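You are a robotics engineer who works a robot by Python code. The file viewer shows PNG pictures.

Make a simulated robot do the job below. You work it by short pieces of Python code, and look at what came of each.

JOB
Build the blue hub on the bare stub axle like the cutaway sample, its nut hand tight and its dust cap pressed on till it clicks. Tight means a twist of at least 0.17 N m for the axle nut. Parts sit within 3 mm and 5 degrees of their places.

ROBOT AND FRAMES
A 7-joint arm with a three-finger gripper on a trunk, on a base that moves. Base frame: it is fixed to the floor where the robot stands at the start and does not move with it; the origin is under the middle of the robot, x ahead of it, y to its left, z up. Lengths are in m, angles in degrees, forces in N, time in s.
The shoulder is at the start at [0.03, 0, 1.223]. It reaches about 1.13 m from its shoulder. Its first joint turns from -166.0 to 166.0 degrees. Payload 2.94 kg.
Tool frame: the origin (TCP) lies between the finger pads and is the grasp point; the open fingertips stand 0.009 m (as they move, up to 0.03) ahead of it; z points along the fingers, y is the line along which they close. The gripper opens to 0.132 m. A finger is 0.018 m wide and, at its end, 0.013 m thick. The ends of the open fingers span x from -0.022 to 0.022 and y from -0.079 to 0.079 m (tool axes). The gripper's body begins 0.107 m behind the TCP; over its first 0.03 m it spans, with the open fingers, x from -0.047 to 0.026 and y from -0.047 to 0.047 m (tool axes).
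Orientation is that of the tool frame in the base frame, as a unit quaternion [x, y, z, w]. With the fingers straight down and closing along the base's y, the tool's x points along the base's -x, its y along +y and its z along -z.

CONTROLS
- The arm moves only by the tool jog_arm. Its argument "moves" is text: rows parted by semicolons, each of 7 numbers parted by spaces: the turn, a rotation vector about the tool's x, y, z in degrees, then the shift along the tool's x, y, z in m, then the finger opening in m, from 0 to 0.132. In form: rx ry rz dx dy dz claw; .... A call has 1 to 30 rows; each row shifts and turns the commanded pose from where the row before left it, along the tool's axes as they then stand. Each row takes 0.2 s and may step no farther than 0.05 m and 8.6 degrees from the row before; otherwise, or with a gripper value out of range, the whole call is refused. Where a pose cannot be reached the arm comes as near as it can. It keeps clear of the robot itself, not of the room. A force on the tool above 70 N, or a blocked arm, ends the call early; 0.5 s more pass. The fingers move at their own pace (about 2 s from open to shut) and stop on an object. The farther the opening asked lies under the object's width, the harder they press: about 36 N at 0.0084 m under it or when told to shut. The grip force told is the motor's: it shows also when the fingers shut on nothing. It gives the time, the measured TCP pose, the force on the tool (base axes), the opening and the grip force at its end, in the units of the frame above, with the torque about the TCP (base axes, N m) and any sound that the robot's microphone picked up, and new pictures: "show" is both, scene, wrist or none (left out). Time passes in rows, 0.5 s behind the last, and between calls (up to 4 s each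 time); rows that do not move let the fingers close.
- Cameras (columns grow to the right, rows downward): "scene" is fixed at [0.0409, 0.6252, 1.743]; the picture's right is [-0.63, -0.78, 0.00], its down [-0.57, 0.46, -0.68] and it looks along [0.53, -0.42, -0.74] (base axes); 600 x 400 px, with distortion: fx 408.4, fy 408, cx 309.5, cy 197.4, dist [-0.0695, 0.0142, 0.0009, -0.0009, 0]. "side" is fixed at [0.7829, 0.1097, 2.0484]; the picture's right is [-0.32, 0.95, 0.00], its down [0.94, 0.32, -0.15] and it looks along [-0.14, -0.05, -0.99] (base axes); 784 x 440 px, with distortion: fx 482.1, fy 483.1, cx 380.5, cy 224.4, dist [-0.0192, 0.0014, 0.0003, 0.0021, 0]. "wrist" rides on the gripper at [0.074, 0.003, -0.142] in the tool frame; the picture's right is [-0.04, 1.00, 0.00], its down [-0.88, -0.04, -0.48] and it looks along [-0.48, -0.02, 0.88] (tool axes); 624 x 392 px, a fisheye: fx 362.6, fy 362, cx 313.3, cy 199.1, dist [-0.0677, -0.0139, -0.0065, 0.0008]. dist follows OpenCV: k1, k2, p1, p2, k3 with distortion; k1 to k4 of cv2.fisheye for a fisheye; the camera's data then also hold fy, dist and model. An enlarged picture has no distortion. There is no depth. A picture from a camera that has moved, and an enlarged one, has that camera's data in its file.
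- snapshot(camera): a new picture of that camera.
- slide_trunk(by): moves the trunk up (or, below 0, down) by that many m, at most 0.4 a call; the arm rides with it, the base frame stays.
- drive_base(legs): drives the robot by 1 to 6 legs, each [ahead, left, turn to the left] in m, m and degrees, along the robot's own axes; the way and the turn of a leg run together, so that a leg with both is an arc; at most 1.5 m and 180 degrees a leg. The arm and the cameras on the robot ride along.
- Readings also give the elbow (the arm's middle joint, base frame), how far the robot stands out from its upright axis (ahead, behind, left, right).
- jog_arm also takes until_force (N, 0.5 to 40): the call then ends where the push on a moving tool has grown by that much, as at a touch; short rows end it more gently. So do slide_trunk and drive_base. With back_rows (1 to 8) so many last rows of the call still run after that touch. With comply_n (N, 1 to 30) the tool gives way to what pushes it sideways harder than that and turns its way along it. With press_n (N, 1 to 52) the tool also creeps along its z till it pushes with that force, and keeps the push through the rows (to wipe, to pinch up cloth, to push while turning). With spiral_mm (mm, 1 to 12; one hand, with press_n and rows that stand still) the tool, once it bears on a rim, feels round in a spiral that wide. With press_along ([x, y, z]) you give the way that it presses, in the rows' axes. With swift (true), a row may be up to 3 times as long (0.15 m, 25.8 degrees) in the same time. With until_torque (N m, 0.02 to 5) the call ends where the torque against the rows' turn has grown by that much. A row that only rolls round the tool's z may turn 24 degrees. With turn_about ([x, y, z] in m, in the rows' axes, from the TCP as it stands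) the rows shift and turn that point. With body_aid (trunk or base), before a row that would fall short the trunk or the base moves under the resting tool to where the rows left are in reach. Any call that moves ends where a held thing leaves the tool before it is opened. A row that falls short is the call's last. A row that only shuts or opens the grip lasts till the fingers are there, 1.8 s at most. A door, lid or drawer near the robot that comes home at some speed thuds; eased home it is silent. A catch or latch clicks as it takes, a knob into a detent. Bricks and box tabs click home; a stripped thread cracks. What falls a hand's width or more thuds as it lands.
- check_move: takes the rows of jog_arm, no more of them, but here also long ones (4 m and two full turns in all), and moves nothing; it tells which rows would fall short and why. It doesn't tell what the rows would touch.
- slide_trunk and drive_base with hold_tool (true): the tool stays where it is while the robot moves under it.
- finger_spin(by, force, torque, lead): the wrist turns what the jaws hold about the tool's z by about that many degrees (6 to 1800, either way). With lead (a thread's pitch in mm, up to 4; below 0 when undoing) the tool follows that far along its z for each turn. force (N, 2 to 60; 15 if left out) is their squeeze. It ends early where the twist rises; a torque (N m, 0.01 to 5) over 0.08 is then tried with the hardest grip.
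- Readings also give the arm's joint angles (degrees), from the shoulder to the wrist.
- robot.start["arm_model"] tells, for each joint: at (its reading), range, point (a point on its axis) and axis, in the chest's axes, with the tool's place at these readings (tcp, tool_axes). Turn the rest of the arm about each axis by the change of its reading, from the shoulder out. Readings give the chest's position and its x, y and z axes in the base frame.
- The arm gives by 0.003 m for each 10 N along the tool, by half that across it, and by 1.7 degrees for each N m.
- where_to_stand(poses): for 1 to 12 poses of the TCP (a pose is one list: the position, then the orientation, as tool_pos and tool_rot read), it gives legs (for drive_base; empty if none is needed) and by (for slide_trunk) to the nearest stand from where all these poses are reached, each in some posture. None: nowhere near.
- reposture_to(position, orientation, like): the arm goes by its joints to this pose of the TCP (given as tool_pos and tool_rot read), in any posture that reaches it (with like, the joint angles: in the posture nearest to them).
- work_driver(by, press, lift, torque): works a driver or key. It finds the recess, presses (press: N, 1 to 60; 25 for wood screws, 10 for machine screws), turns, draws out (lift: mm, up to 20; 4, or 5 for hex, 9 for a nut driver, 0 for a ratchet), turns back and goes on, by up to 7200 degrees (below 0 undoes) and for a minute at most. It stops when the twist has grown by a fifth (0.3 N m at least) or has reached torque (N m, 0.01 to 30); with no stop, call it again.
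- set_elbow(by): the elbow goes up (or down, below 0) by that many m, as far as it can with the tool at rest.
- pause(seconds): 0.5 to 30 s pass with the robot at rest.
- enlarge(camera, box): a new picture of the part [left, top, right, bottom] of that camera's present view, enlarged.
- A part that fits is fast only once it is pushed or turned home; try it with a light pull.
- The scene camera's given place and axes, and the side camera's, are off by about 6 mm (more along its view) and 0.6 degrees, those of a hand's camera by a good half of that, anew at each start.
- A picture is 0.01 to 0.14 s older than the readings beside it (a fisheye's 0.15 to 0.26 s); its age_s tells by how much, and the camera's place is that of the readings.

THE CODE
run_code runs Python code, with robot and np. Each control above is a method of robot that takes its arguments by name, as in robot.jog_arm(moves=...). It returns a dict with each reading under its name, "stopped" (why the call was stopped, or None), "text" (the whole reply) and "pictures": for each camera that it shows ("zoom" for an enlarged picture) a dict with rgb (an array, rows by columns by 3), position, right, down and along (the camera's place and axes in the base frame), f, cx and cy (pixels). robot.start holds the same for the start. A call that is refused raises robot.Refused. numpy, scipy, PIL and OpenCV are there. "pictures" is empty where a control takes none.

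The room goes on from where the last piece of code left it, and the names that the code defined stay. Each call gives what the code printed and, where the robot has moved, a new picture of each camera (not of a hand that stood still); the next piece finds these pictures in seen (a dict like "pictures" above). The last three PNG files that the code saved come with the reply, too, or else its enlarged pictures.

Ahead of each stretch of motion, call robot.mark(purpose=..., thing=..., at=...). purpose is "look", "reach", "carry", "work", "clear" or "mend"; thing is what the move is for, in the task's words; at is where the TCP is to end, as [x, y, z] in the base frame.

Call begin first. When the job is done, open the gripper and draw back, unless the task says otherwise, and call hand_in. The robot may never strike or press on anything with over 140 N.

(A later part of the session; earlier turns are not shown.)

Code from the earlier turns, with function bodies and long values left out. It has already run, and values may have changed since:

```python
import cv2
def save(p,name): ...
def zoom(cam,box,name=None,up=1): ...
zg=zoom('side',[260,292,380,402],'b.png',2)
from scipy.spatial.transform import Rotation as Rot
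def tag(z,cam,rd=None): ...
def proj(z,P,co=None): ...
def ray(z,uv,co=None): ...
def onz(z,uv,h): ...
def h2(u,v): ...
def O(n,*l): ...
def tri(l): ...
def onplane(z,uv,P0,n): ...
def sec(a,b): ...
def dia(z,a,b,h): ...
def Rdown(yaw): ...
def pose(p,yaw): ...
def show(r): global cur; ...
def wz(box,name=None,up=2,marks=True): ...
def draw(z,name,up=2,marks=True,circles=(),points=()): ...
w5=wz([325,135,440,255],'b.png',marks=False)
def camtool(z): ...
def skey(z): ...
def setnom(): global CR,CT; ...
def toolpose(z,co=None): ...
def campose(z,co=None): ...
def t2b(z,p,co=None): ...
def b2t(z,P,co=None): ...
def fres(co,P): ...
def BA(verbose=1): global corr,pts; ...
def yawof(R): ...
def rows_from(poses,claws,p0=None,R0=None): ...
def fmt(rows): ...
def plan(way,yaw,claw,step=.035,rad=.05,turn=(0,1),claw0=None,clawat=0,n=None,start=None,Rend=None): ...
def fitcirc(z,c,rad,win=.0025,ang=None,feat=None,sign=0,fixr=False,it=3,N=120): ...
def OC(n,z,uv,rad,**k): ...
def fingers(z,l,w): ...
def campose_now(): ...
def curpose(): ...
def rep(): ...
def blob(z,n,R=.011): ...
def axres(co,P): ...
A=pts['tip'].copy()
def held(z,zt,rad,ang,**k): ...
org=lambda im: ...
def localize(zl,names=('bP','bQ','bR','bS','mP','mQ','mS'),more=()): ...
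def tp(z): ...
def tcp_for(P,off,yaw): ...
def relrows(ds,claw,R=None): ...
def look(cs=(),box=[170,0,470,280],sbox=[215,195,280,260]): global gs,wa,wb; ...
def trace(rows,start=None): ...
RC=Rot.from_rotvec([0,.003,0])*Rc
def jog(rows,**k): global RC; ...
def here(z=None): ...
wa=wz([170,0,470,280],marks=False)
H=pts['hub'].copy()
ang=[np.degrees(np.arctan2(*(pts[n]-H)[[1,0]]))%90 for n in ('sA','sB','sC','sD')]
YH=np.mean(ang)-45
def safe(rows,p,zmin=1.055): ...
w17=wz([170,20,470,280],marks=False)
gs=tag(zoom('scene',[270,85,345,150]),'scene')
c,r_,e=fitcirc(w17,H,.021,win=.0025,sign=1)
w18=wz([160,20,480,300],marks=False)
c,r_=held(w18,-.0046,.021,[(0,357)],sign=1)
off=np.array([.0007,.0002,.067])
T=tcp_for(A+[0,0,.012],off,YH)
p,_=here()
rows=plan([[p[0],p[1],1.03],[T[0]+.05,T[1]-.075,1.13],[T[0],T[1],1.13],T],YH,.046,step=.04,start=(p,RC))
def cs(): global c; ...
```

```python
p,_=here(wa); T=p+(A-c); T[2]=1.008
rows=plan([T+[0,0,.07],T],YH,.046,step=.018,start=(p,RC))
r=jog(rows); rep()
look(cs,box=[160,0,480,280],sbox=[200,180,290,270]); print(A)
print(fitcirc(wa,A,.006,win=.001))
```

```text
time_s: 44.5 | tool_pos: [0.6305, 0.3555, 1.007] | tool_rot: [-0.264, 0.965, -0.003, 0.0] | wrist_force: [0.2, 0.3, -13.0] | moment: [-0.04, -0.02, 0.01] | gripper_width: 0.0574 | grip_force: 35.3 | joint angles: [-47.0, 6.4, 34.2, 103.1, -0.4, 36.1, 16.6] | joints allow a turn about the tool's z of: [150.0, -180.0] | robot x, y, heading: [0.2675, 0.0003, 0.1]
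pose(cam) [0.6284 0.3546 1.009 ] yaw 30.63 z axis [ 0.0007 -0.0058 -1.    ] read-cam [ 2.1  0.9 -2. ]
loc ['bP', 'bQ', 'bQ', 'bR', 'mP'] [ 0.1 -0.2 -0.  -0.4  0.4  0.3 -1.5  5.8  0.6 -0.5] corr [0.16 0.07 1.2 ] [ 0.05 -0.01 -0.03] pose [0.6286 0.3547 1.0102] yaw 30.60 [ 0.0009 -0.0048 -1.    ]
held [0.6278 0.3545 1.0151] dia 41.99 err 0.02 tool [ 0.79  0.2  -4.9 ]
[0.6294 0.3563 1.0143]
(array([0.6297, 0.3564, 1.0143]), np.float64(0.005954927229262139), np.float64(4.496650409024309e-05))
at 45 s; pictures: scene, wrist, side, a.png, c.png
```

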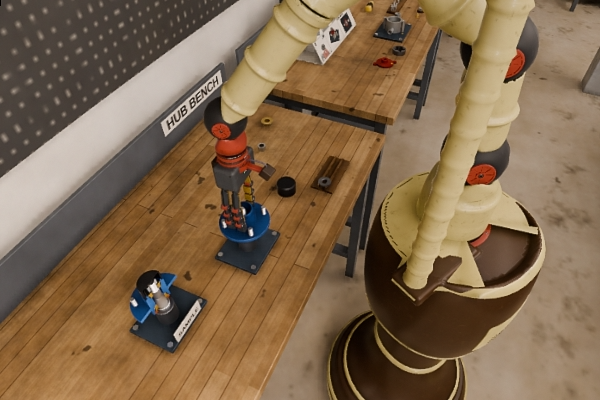

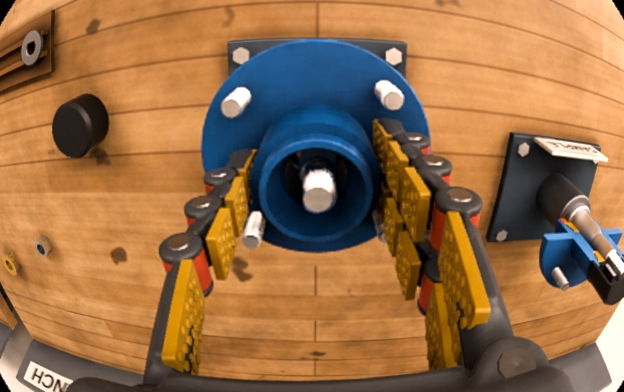

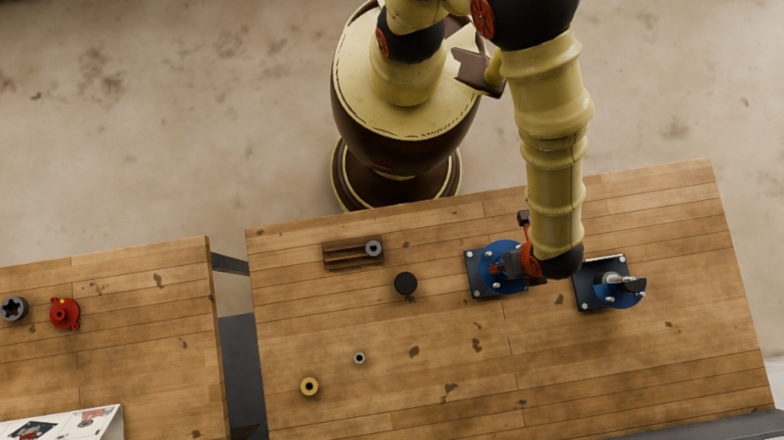

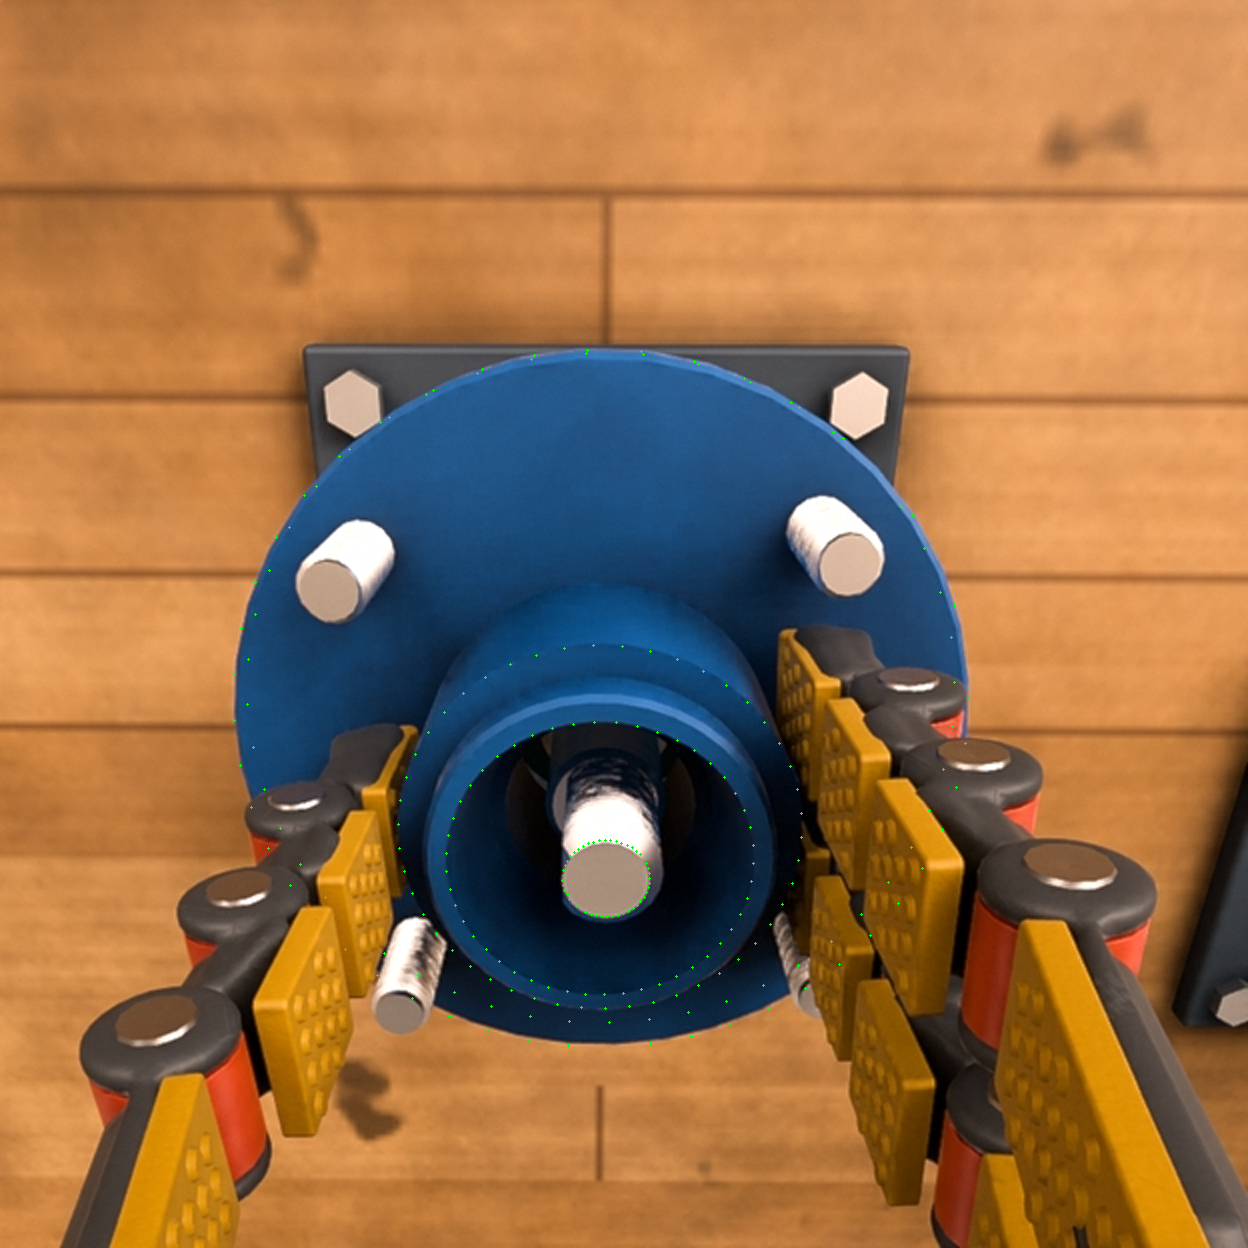

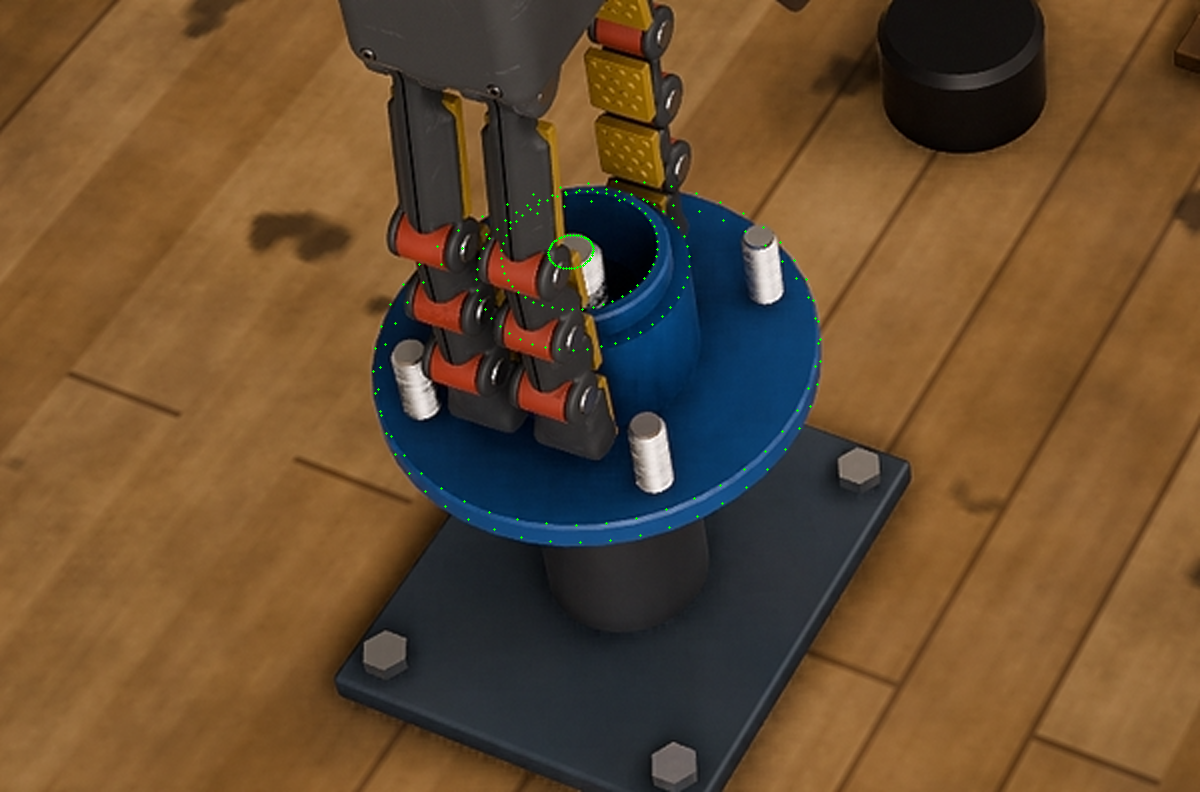

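```python
rows=relrows([[.0014,.0016,-.004],[0,0,-.005],[0,0,-.003]],.046,RC)
r=jog(rows,until_force=8); rep()
def blob(z,n,R=.011):
    q=proj(z,pts[n]); rp=np.linalg.norm(proj(z,pts[n]+[R,0,0])-q); rp=int(max(rp,np.linalg.norm(proj(z,pts[n]+[0,R,0])-q)))+2
    x0,y0=int(q[0])-rp,int(q[1])-rp
    if min(x0,y0)<0 or x0+2*rp>=z['rgb'].shape[1] or y0+2*rp>=z['rgb'].shape[0]: return None
    im=z['rgb'][y0:y0+2*rp+1,x0:x0+2*rp+1].astype(float); ref=np.median(im[rp-2:rp+3,rp-2:rp+3].reshape(-1,3),0)
    if ref[0]<90 or ref[2]<.68*ref[0] or ref[2]>ref[0]: return None
    m=(np.abs(im-ref).max(2)<28).astype(np.uint8); k,lab=cv2.connectedComponents(m,connectivity=4); yy,xx=np.nonzero(lab==lab[rp,rp])
    a=np.radians(np.arange(6)*60); ar=cv2.contourArea(proj(z,pts[n]+.0072*np.c_[np.cos(a),np.sin(a),0*a]).astype(np.float32))
    return np.array([xx.mean()+x0,yy.mean()+y0]) if .8<len(xx)/ar<1.15 else None
look(cs,box=[160,0,480,280],sbox=[210,190,280,260]); print(A)
print(fitcirc(wa,A,.006,win=.001))
blu=lambda im:(im[...,2]-im[...,0])/(im.sum(2)+30)
print('scene flange',fitcirc(gs,c-[0,0,.042],.0615,ang=[(-105,-55),(35,60)],feat=blu,sign=-1,fixr=True))
```

```text
time_s: 45.5 | tool_pos: [0.6291, 0.3562, 0.9959] | tool_rot: [-0.264, 0.965, -0.003, 0.0] | wrist_force: [-0.4, -0.3, -12.7] | moment: [0.02, -0.01, 0.01] | gripper_width: 0.0574 | grip_force: 35.6 | joint angles: [-47.1, 7.7, 34.8, 102.5, -0.5, 34.8, 16.8] | joints allow a turn about the tool's z of: [150.0, -180.0] | robot x, y, heading: [0.2675, 0.0003, 0.1]
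pose(cam) [0.6295 0.356  0.9969] yaw 30.57 z axis [ 0.0021 -0.0068 -1.    ] read-cam [-0.4  0.2 -1. ]
loc ['bP', 'bQ', 'bQ', 'mP'] [-0.1  0.1 -0.2  0.2  0.1  0.3  0.6 -0.2] corr [1.1  0.86 0.63] [ 0.07 -0.03  0.05] pose [0.6306 0.3568 0.9975] yaw 30.62 [ 0.0027 -0.0056 -1.    ]
held [0.6298 0.3566 1.0024] dia 42.00 err 0.02 tool [ 0.8  0.2 -4.9]
[0.6294 0.3563 1.0143]
(array([0.6297, 0.3567, 1.0143]), np.float64(0.00630468168795873), np.float64(0.00010339321386435354))
scene flange (array([0.6289, 0.3571, 0.9604]), 0.0615, np.float64(6.791752129036571e-05))
at 46 s; pictures: scene, wrist, side, a.png, c.png
```

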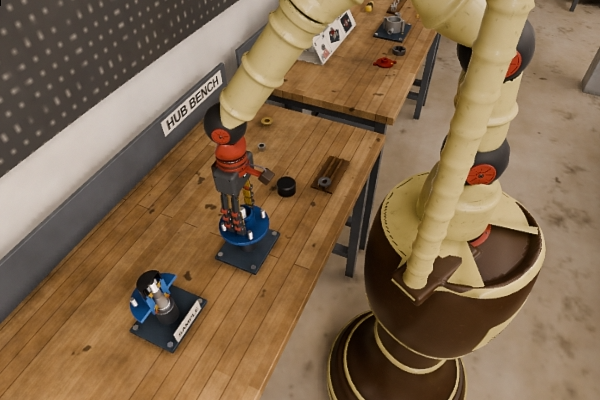

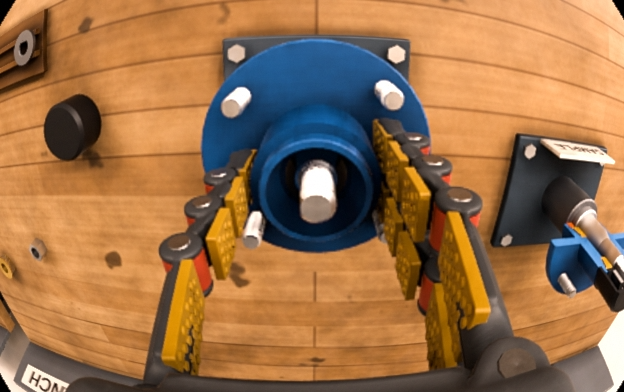

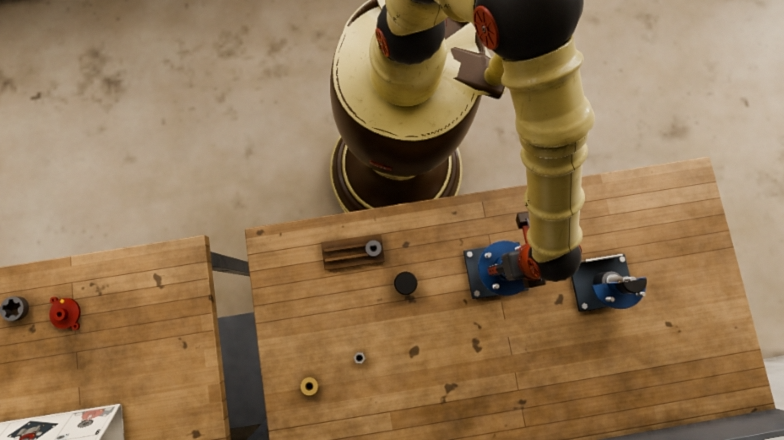

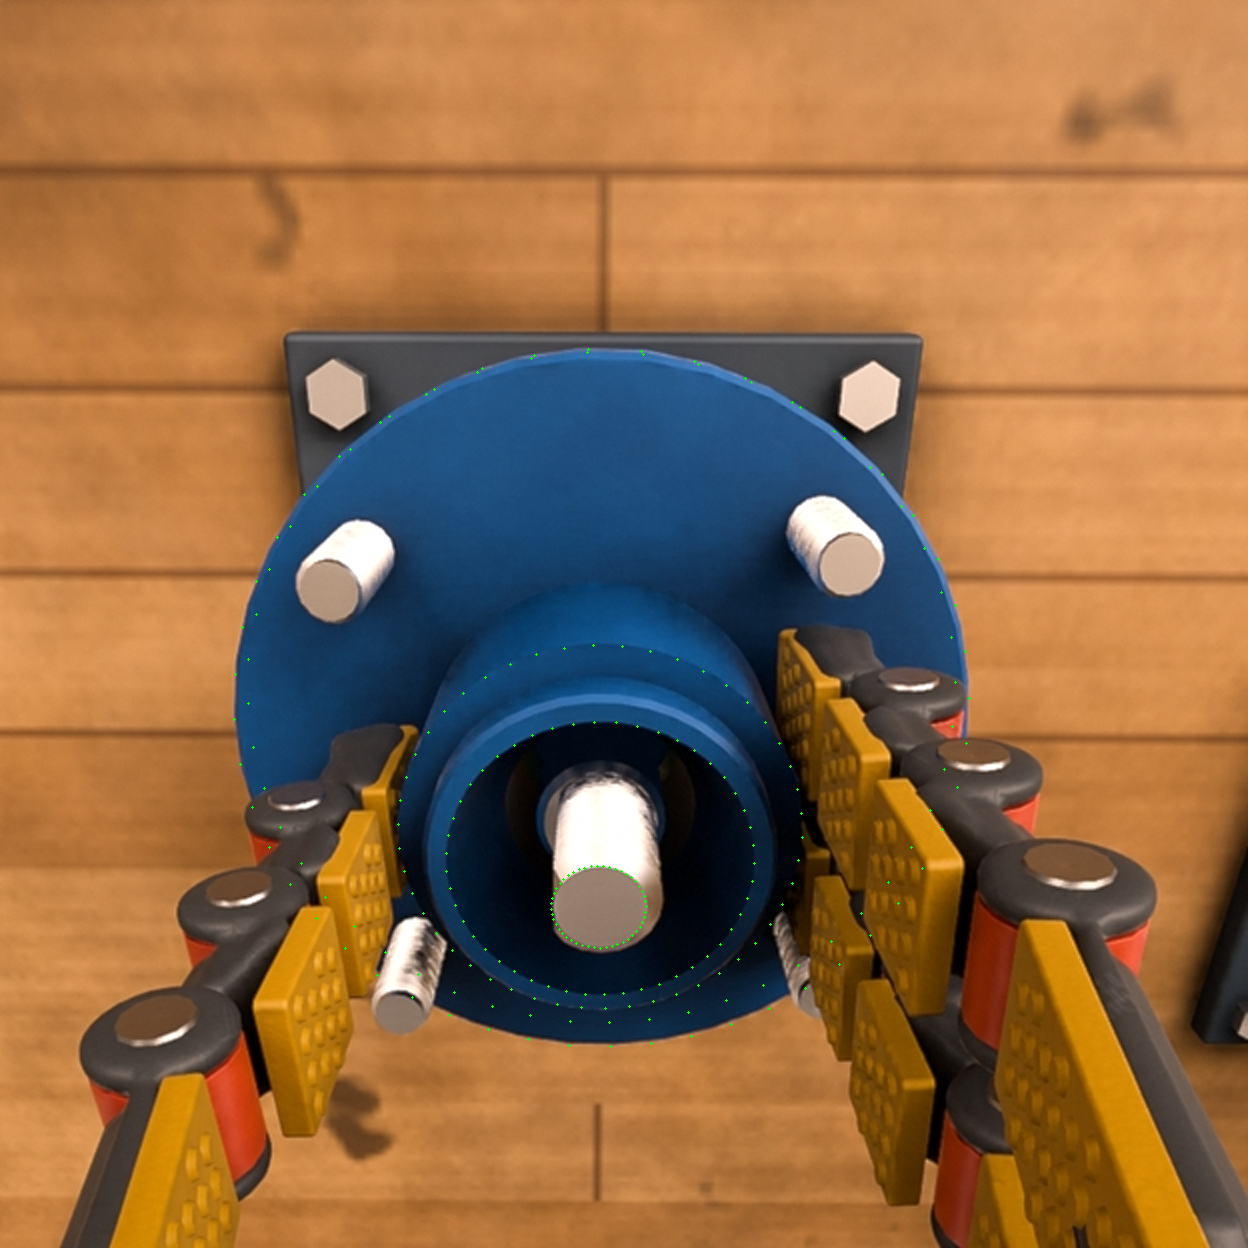

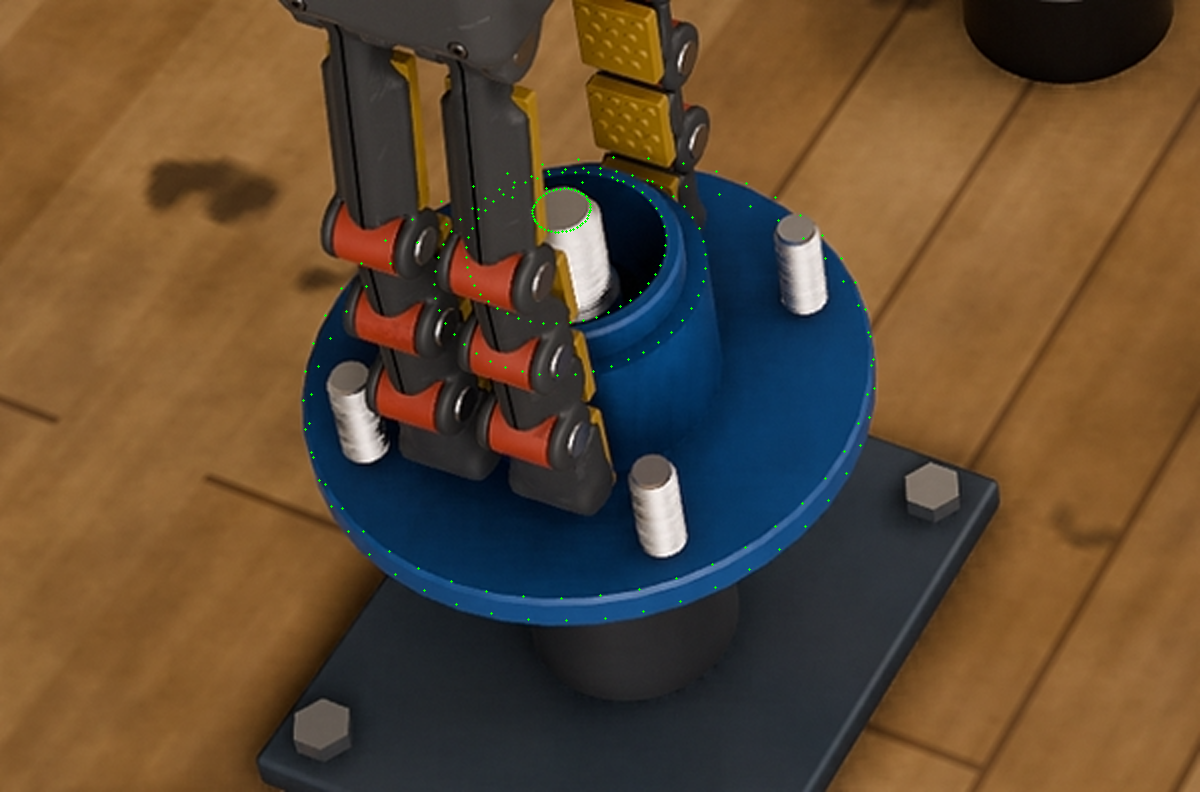

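```python
rows=relrows([[0,0,-.0025]]*7,.046,RC)
r=jog(rows,until_force=18); rep()
look(cs,box=[160,0,480,280],sbox=[210,190,280,260]); print(A, 'hub top under tip',A[2]-c[2])
```

```text
time_s: 47.5 | tool_pos: [0.6316, 0.3573, 0.9883] | tool_rot: [-0.264, 0.965, -0.003, -0.001] | wrist_force: [0.0, -0.2, -9.4] | moment: [0.01, 0.05, 0.0] | gripper_width: 0.0574 | grip_force: 35.9 | joint angles: [-47.0, 8.4, 35.2, 102.1, -0.4, 34.2, 16.6] | joints allow a turn about the tool's z of: [150.0, -180.0] | robot x, y, heading: [0.2675, 0.0003, 0.1] | stopped in row 7: the force on the tool changed by as much as was asked; the commanded pose now lies on the row's line, as far along as the tool got
pose(cam) [0.6308 0.3568 0.9895] yaw 30.57 z axis [ 0.0001 -0.0058 -1.    ] read-cam [ 0.8  0.5 -1.2]
loc ['bP', 'bQ', 'bQ', 'mP'] [ 0.1 -0.1 -0.1  0.  -0.   0.4  0.3 -0.4] corr [-0.13  0.37 -0.04] [0.03 0.01 0.05] pose [0.6307 0.3572 0.9895] yaw 30.62 [ 0.     -0.0053 -1.    ]
held [0.6299 0.357  0.9944] dia 42.00 err 0.02 tool [ 0.8  0.2 -4.9]
[0.6294 0.3563 1.0143] hub top under tip 0.019885140709368976
at 47 s; pictures: scene, wrist, side, a.png, c.png
```

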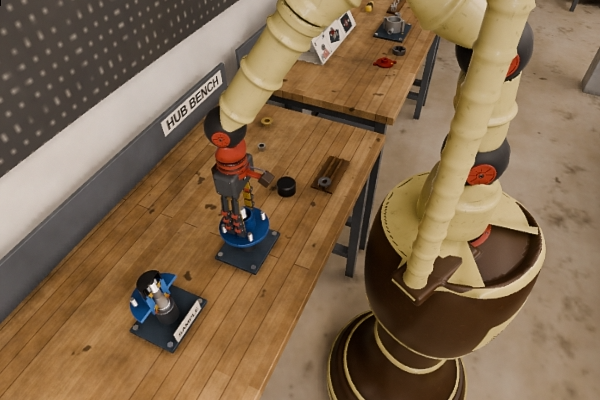

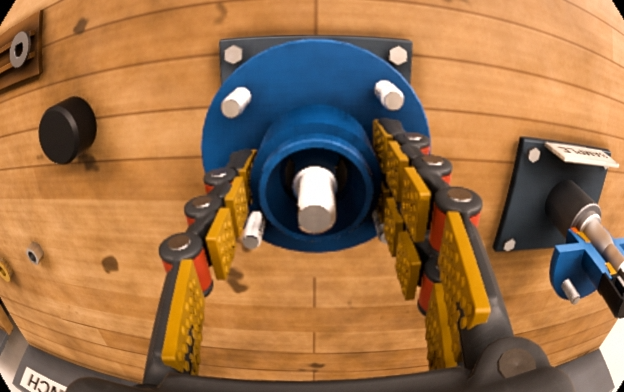

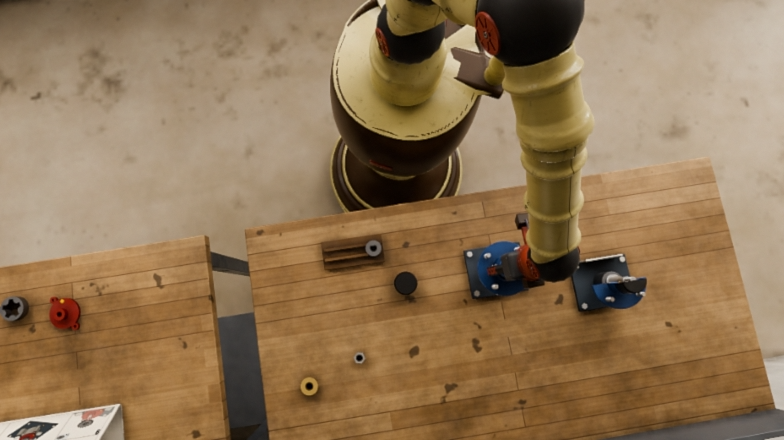

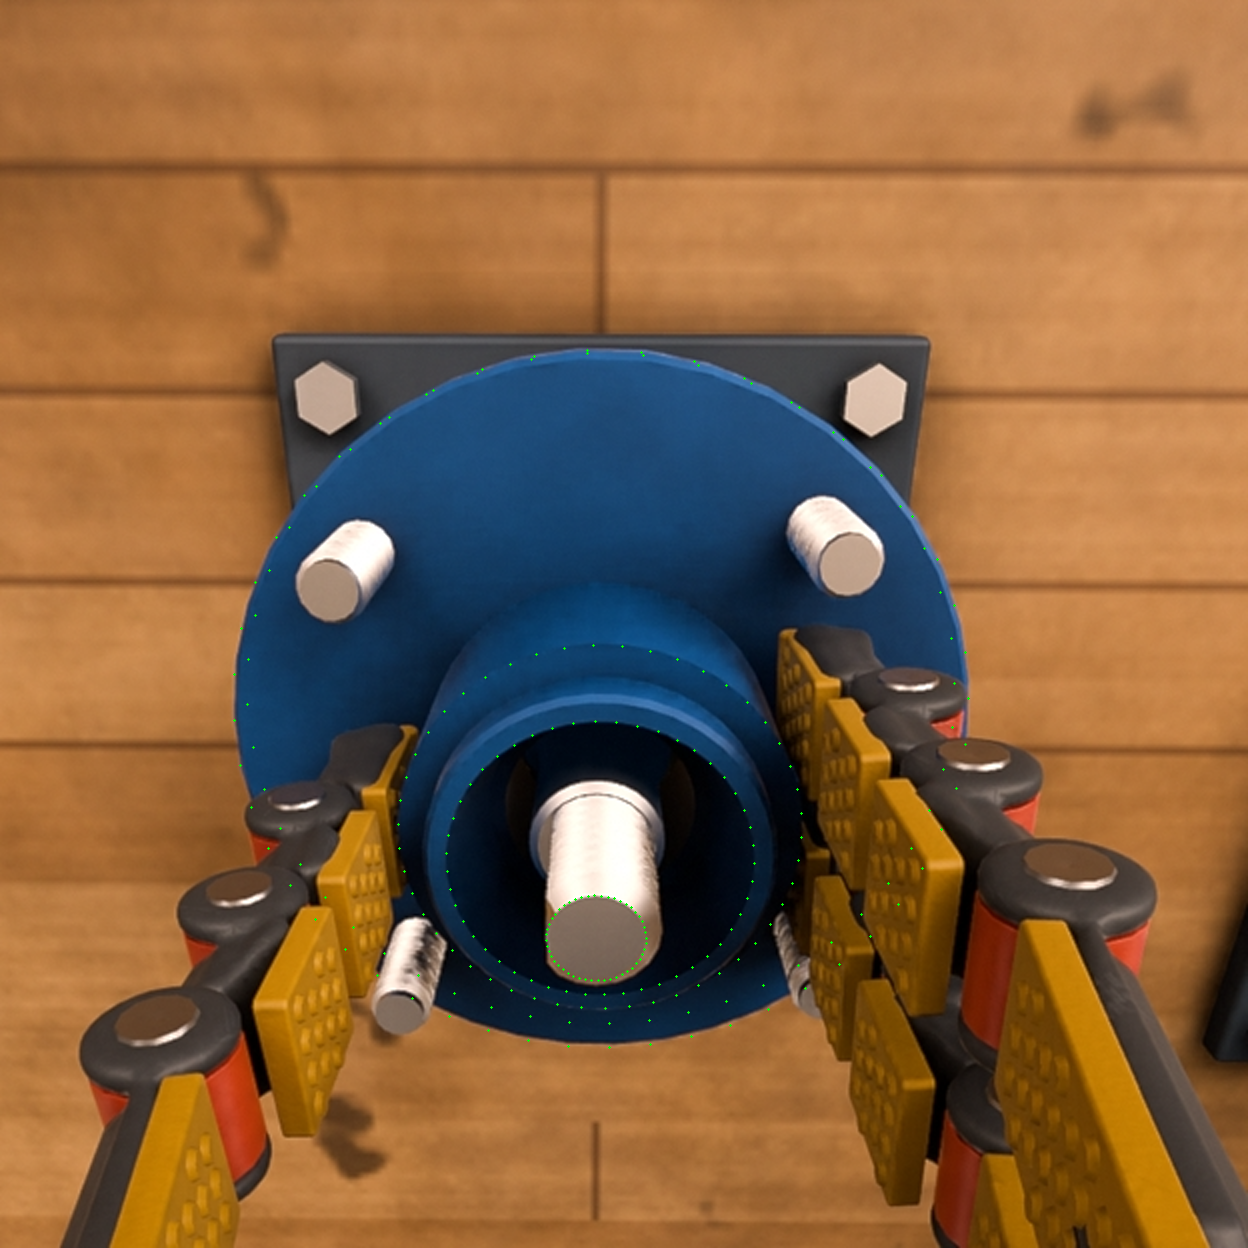

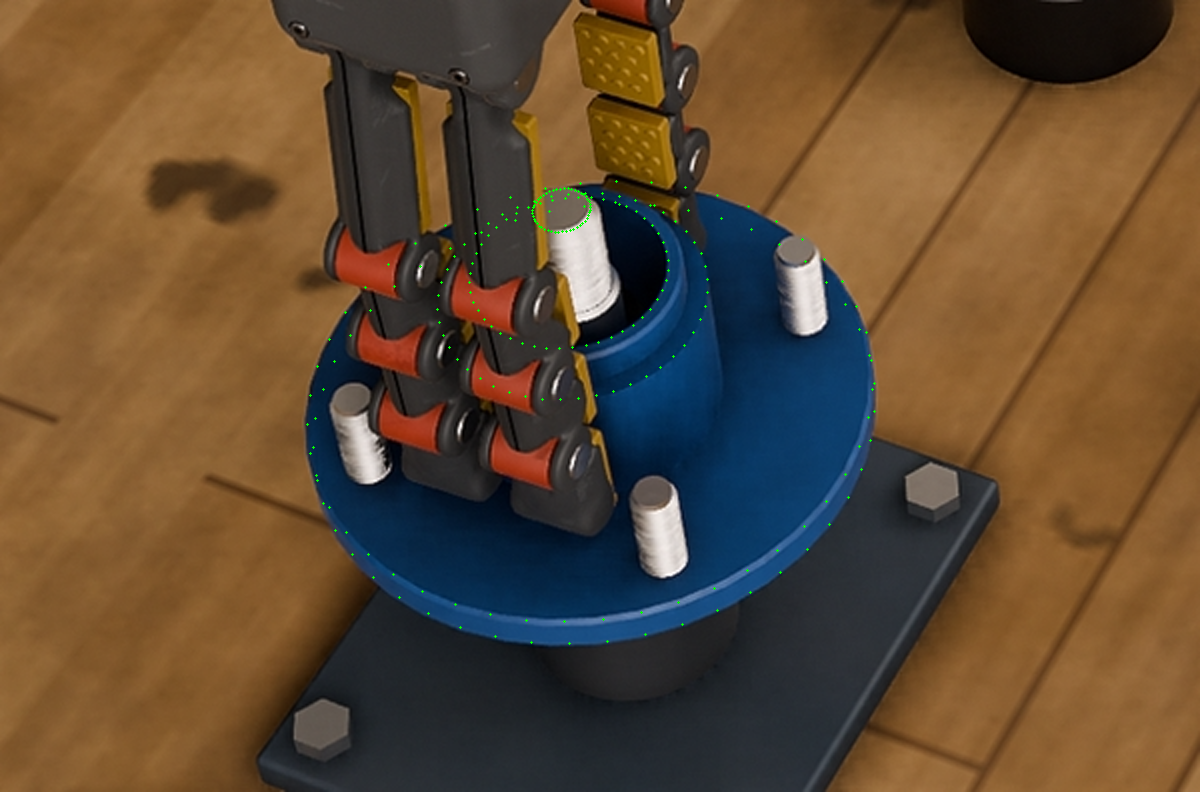

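```python
B=pts['ob'].copy()
p,_=here(wa)
robot.mark(purpose='clear',thing='blue hub',at=[float(a) for a in p])
r=jog([[0,0,0,0,0,.002,.046],[0,0,0,0,0,0,.072]])
p,_=here()
robot.mark(purpose='reach',thing='outer bearing',at=[float(B[0]),float(B[1]),0.900])
rows=plan([[p[0],p[1],1.10],[B[0]-.04,B[1]+.035,1.0],B+[0,0,.085],B+[0,0,.042]],0,.058,claw0=.072,clawat=.3,step=.047,rad=.045,start=(p,RC),turn=(.15,.9)); print(len(rows))
safe(rows,p)
r=jog(rows); rep()
w19=wz([205,60,435,260],marks=False); gs=tag(zoom('scene',[210,190,280,260]),'scene'); gt=tag(zoom('side',[460,235,535,305]),'side')
c,r_,e=fitcirc(w19,B,.0098,win=.003); print(c,r_,e,b2t(w19,c),B)
draw(w19,'a.png',marks=False,circles=[(c,r_),(c,.0206)])
ZH=A[2]-.0199
cc=[([A[0],A[1],ZH],.021),([A[0],A[1],ZH-.041],.0615),(A,.006)]
draw(gs,'b.png',marks=False,circles=cc);draw(gt,'c.png',marks=False,circles=cc)
```

```text
time_s: 48.5 | tool_pos: [0.6313, 0.3568, 0.9868] | tool_rot: [-0.264, 0.965, -0.003, -0.001] | wrist_force: [-0.3, -0.8, 1.0] | moment: [0.02, 0.01, 0.02] | gripper_width: 0.0718 | grip_force: 0.0 | joint angles: [-47.0, 8.7, 35.2, 101.9, -0.4, 34.1, 16.6] | joints allow a turn about the tool's z of: [150.0, -180.0] | robot x, y, heading: [0.2676, 0.0003, 0.1]
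19
time_s: 52.6 | tool_pos: [1.0309, 0.0168, 0.9163] | tool_rot: [0.001, 1.0, 0.001, -0.001] | wrist_force: [-0.6, 0.2, -0.7] | moment: [0.01, -0.03, -0.04] | gripper_width: 0.058 | grip_force: 0.1 | joint angles: [-1.2, 46.2, 22.4, 61.1, 0.2, 50.1, 1.1] | joints allow a turn about the tool's z of: [170.0, -170.0] | robot x, y, heading: [0.2675, 0.0003, 0.1]
pose(cam) [1.0308 0.0162 0.9164] yaw -0.07 z axis [-0.0035  0.0017 -1.    ] read-cam [ 0.1  0.6 -0.1]
[1.0302 0.0179 0.8746] 0.009571810248256617 1.9784412263985224e-05 [0.0004 0.0017 0.0419] [1.0333 0.0188 0.8746]
at 53 s; pictures: scene, wrist, side, a.png, b.png, c.png
```

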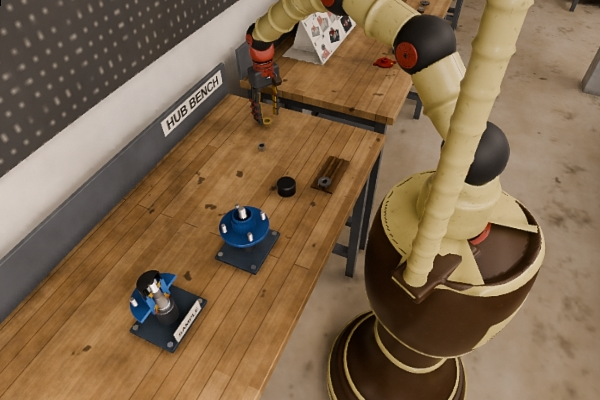

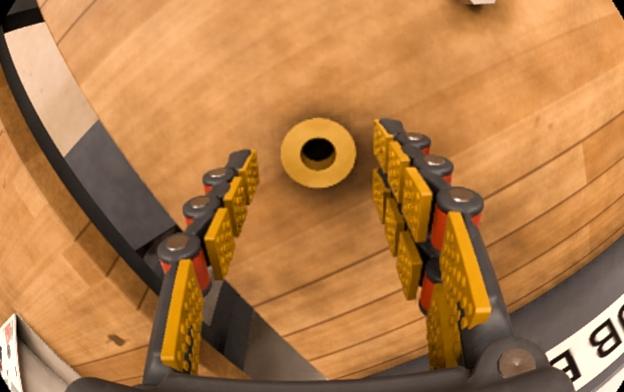

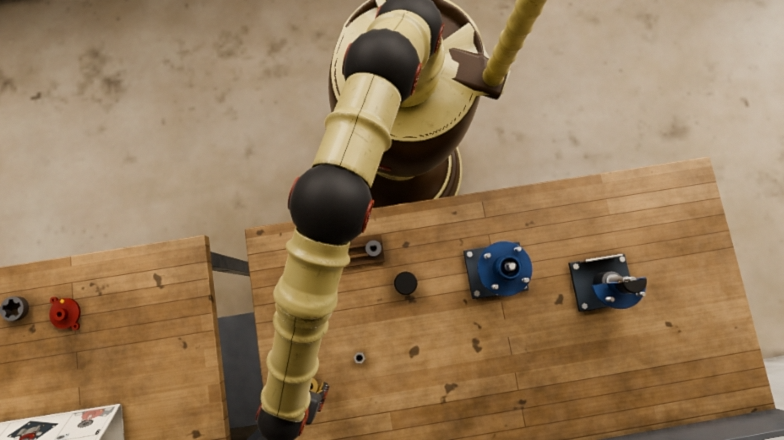

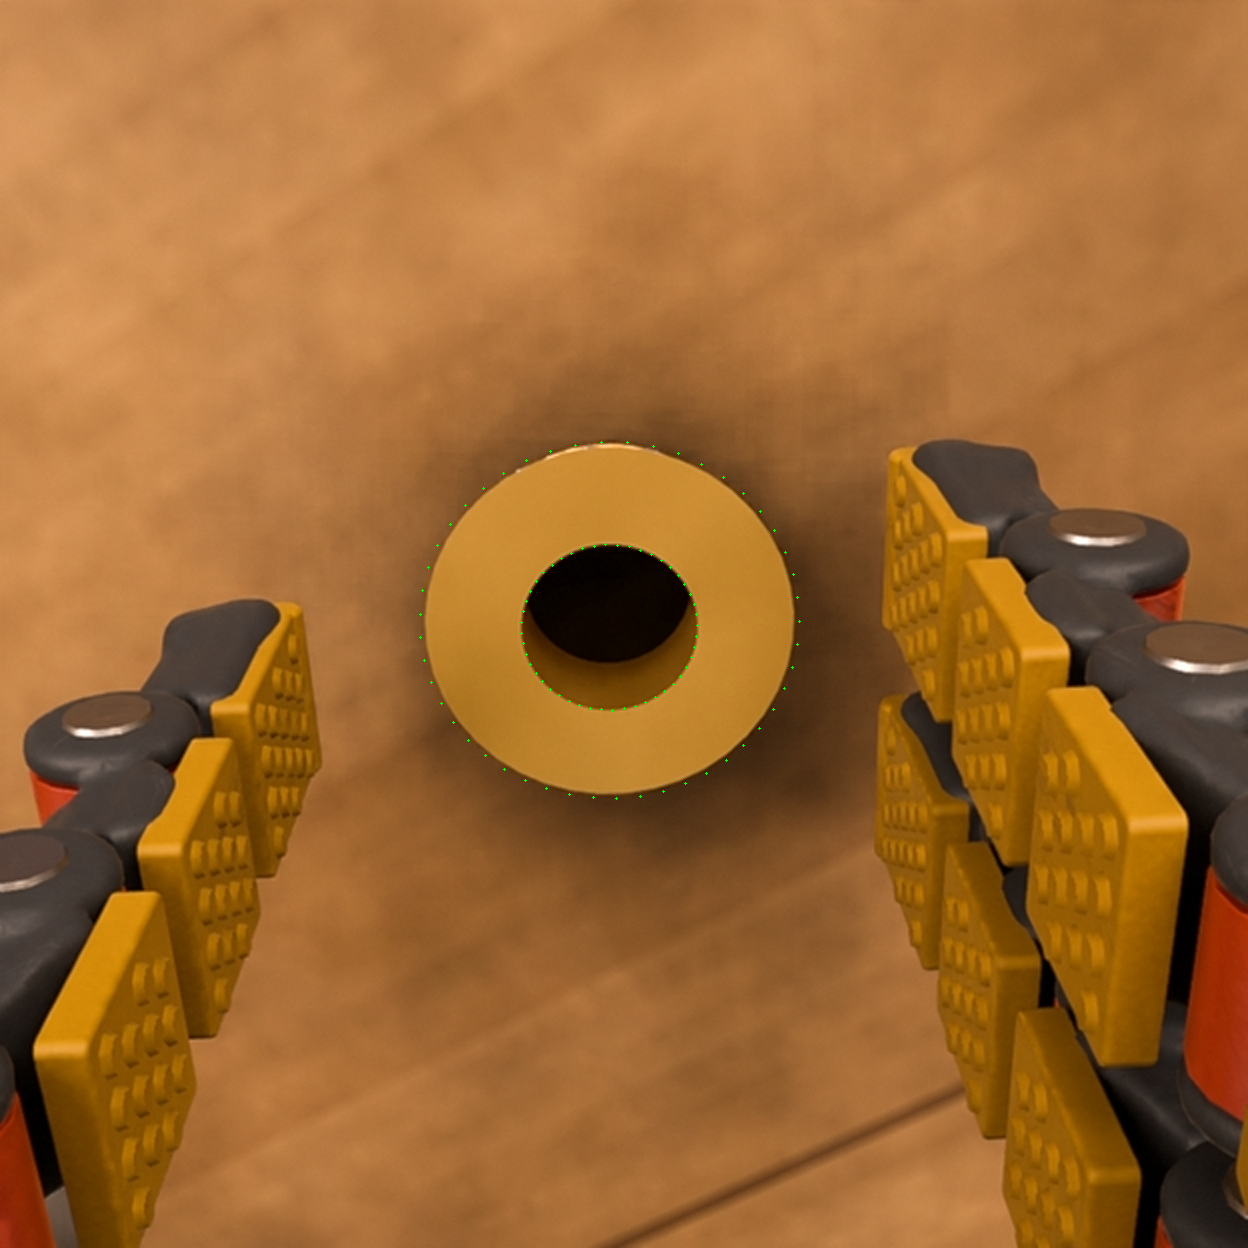

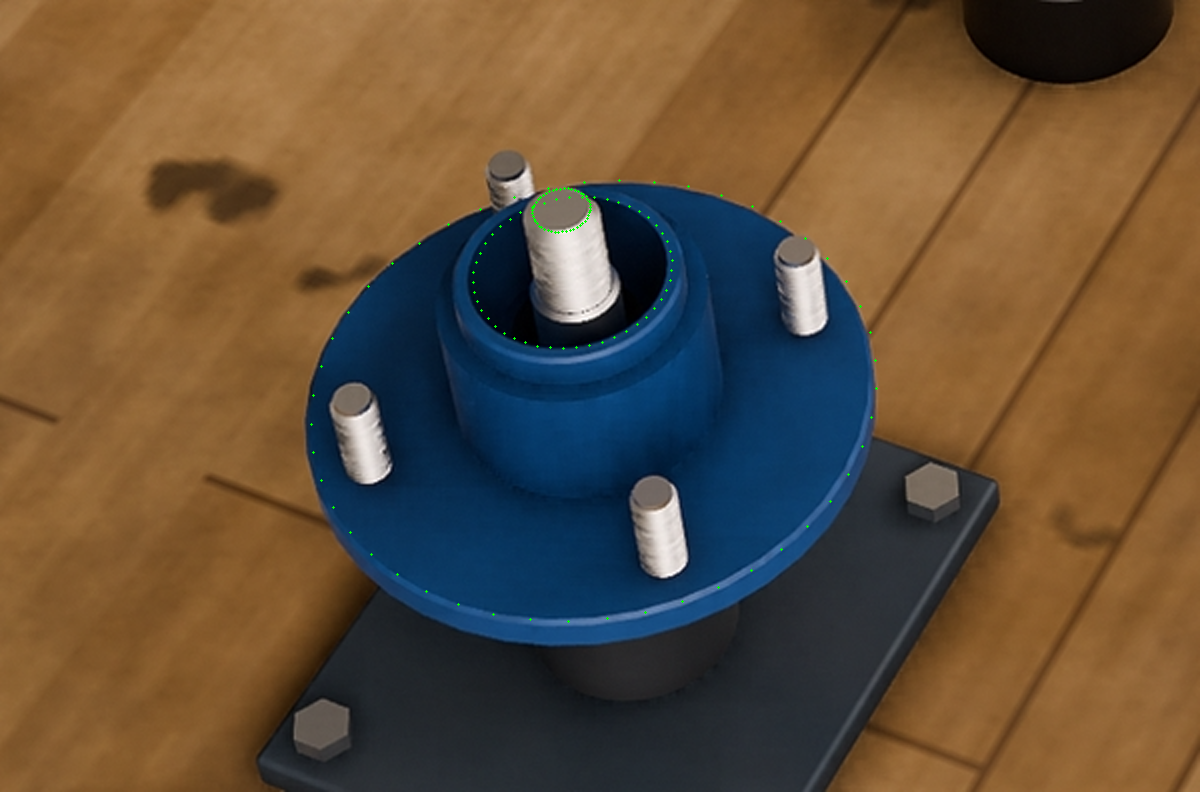

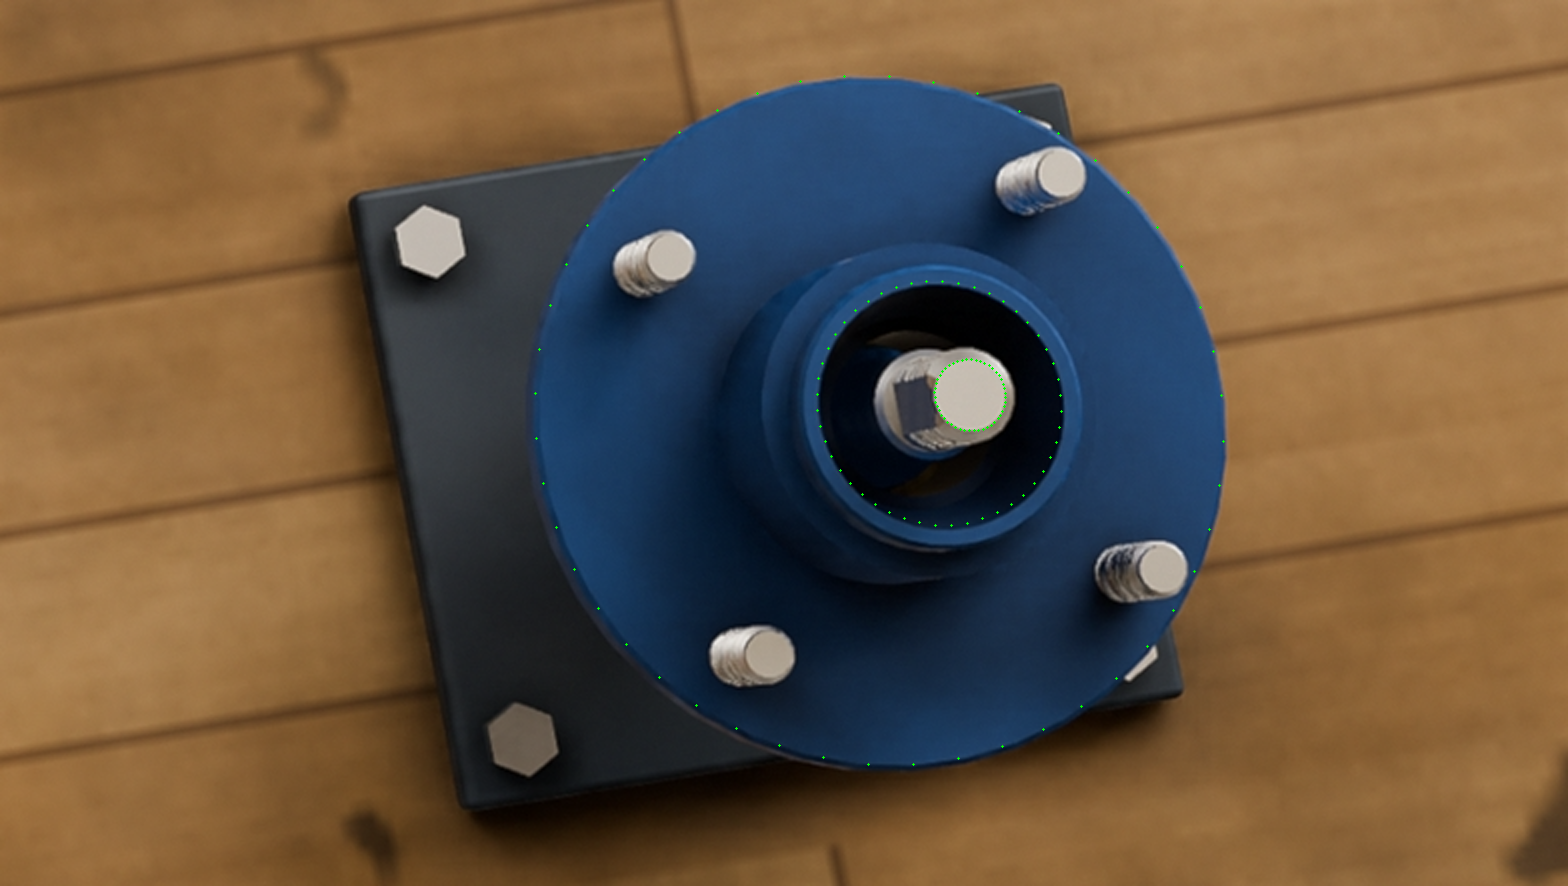

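```python
for z in (zg,w5,w17,w19):
    c0=B if z is not w19 else c
    a=fitcirc(z,c0,.0097,win=.002); b=fitcirc(z,a[0],.0203,win=.0015); print(a[0],a[1]*2e3,a[2]*1e3,b[0],b[1]*2e3,b[2]*1e3)
gs=tag(zoom('scene',[240,95,295,140]),'scene')
x=fingers(w19,[((.009,-1),(302,603)),((-.009,-1),(323,767)),((.022,1),(890,450)),((.004,1),(882,625)),((-.004,1),(880,698)),((-.022,1),(874,852))],.058)
draw(gs,'c.png',marks=False,circles=[(B,.0203),(B,.0097)],points=[t2b(w19,(a,s*x[0],x[1]))+(B-c) for a,s in [(.022,1),(.004,1),(-.004,1),(-.022,1),(.009,-1),(-.009,-1)]])
```

```text
[1.0336 0.0185 0.8746] 19.273139742338234 0.05944336283726821 [1.0335 0.0185 0.8746] 40.7491719160287 0.04696151869635137
[1.0331 0.0187 0.8746] 19.322885470369616 0.043010742243592553 [1.0331 0.0187 0.8746] 40.52109625751703 0.04485932272859858
[1.0315 0.0179 0.8746] 19.246626458204638 0.04841978725492538 [1.0315 0.0179 0.8746] 40.5045585646777 0.06268020193509957
[1.0302 0.0179 0.8746] 19.14421973994597 0.014609778144134694 [1.0302 0.0179 0.8746] 40.07097568247578 0.029086640863353053
half width, tip z, y off [29.3724 30.3974  0.2235] [ 0.1  0.5 -0.1 -1.4 -0.3  1.1  0.4  0.7 -0.   0.3  0.  -0.8]
at 53 s; pictures: c.png
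```

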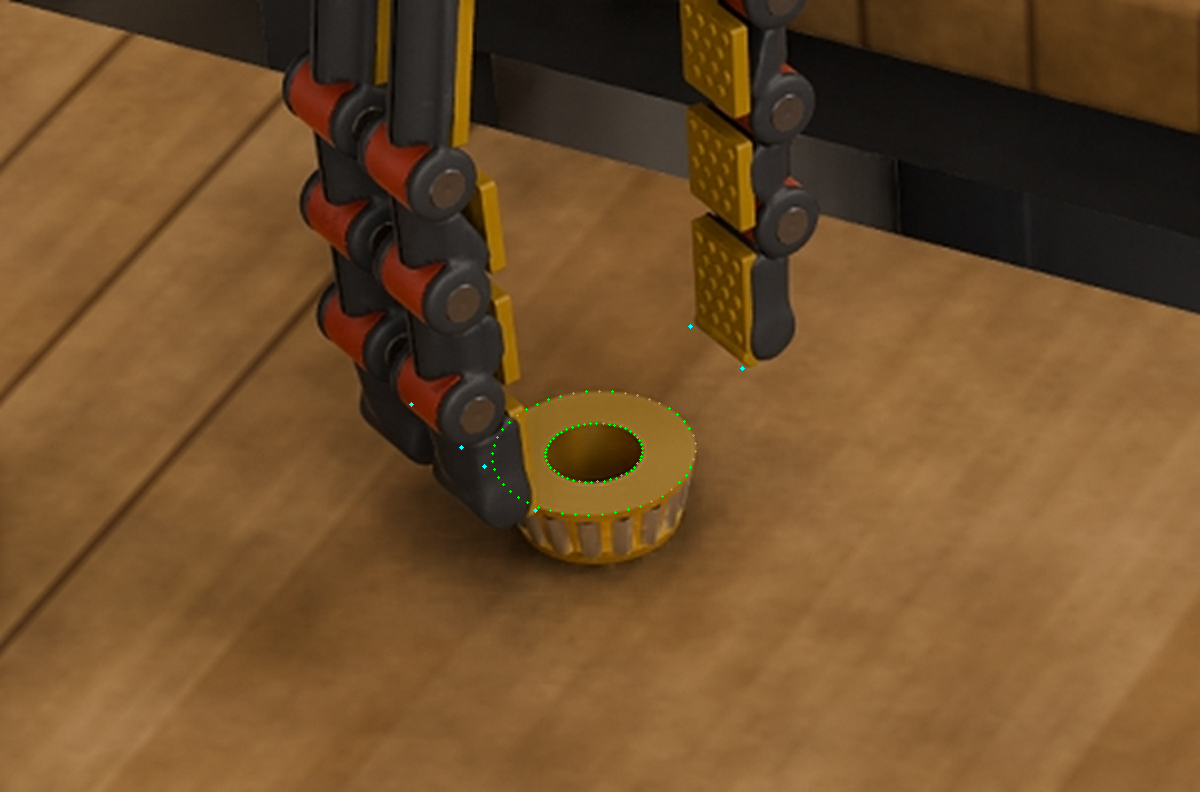

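```python
rows=[[0,0,0,-.0007,.0009,.010,.058],[0,0,0,-.0004,.0005,.008,.058]]+[[0,0,0,0,0,0,.0355]]*2
r=jog(rows); rep()
def held3(z,zt,rad,ang=[(0,357)],**k):
    """find the depth too, from the known radius"""
    pt,Rt=toolpose(z); yw=yawof(Rot.from_matrix(Rt))
    c,r_,e=fitcirc(z,t2b(z,(.0008,.0003,zt)),rad,ang=[(a+yw,b+yw) for a,b in ang],**k); pc,_=campose(z); c=pc+(c-pc)*rad/r_
    print('held3',c,'err %.2f'%(e*1e3),'tool',(b2t(z,c)*1e3).round(2)); return c
w20=wz([225,80,405,240],marks=False); gs=tag(zoom('scene',[240,95,295,140]),'scene')
c=held3(w20,.0253,.00965); c2=held3(w20,.0253,.02025,ang=[(-70,70),(110,250)])
draw(w20,'a.png',marks=False,circles=[(c,.00965),(c,.02025)]);draw(gs,'c.png',marks=False,circles=[(B,.0203),(B,.0097)])
```

```text
time_s: 54.7 | tool_pos: [1.0321, 0.0189, 0.897] | tool_rot: [0.001, 1.0, 0.0, -0.002] | wrist_force: [0.1, 0.1, 0.0] | mean force: [-0.13, -0.04, 0.21] | moment: [0.01, -0.01, 0.04] | gripper_width: 0.0395 | grip_force: 12.7 | joint angles: [-1.5, 47.8, 22.6, 60.2, 0.1, 49.3, 1.4] | joints allow a turn about the tool's z of: [170.0, -170.0] | robot x, y, heading: [0.2675, 0.0003, 0.1]
pose(cam) [1.0335 0.0186 0.8997] yaw -0.11 z axis [-0.0054  0.0009 -1.    ] read-cam [-1.4  0.3 -2.7]
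held3 [1.0328 0.0191 0.8767] err 0.02 tool [ 0.63  0.47 23.02]
held3 [1.0329 0.0191 0.8761] err 0.04 tool [ 0.45  0.47 23.58]
at 55 s; pictures: scene, wrist, side, a.png, c.png
```

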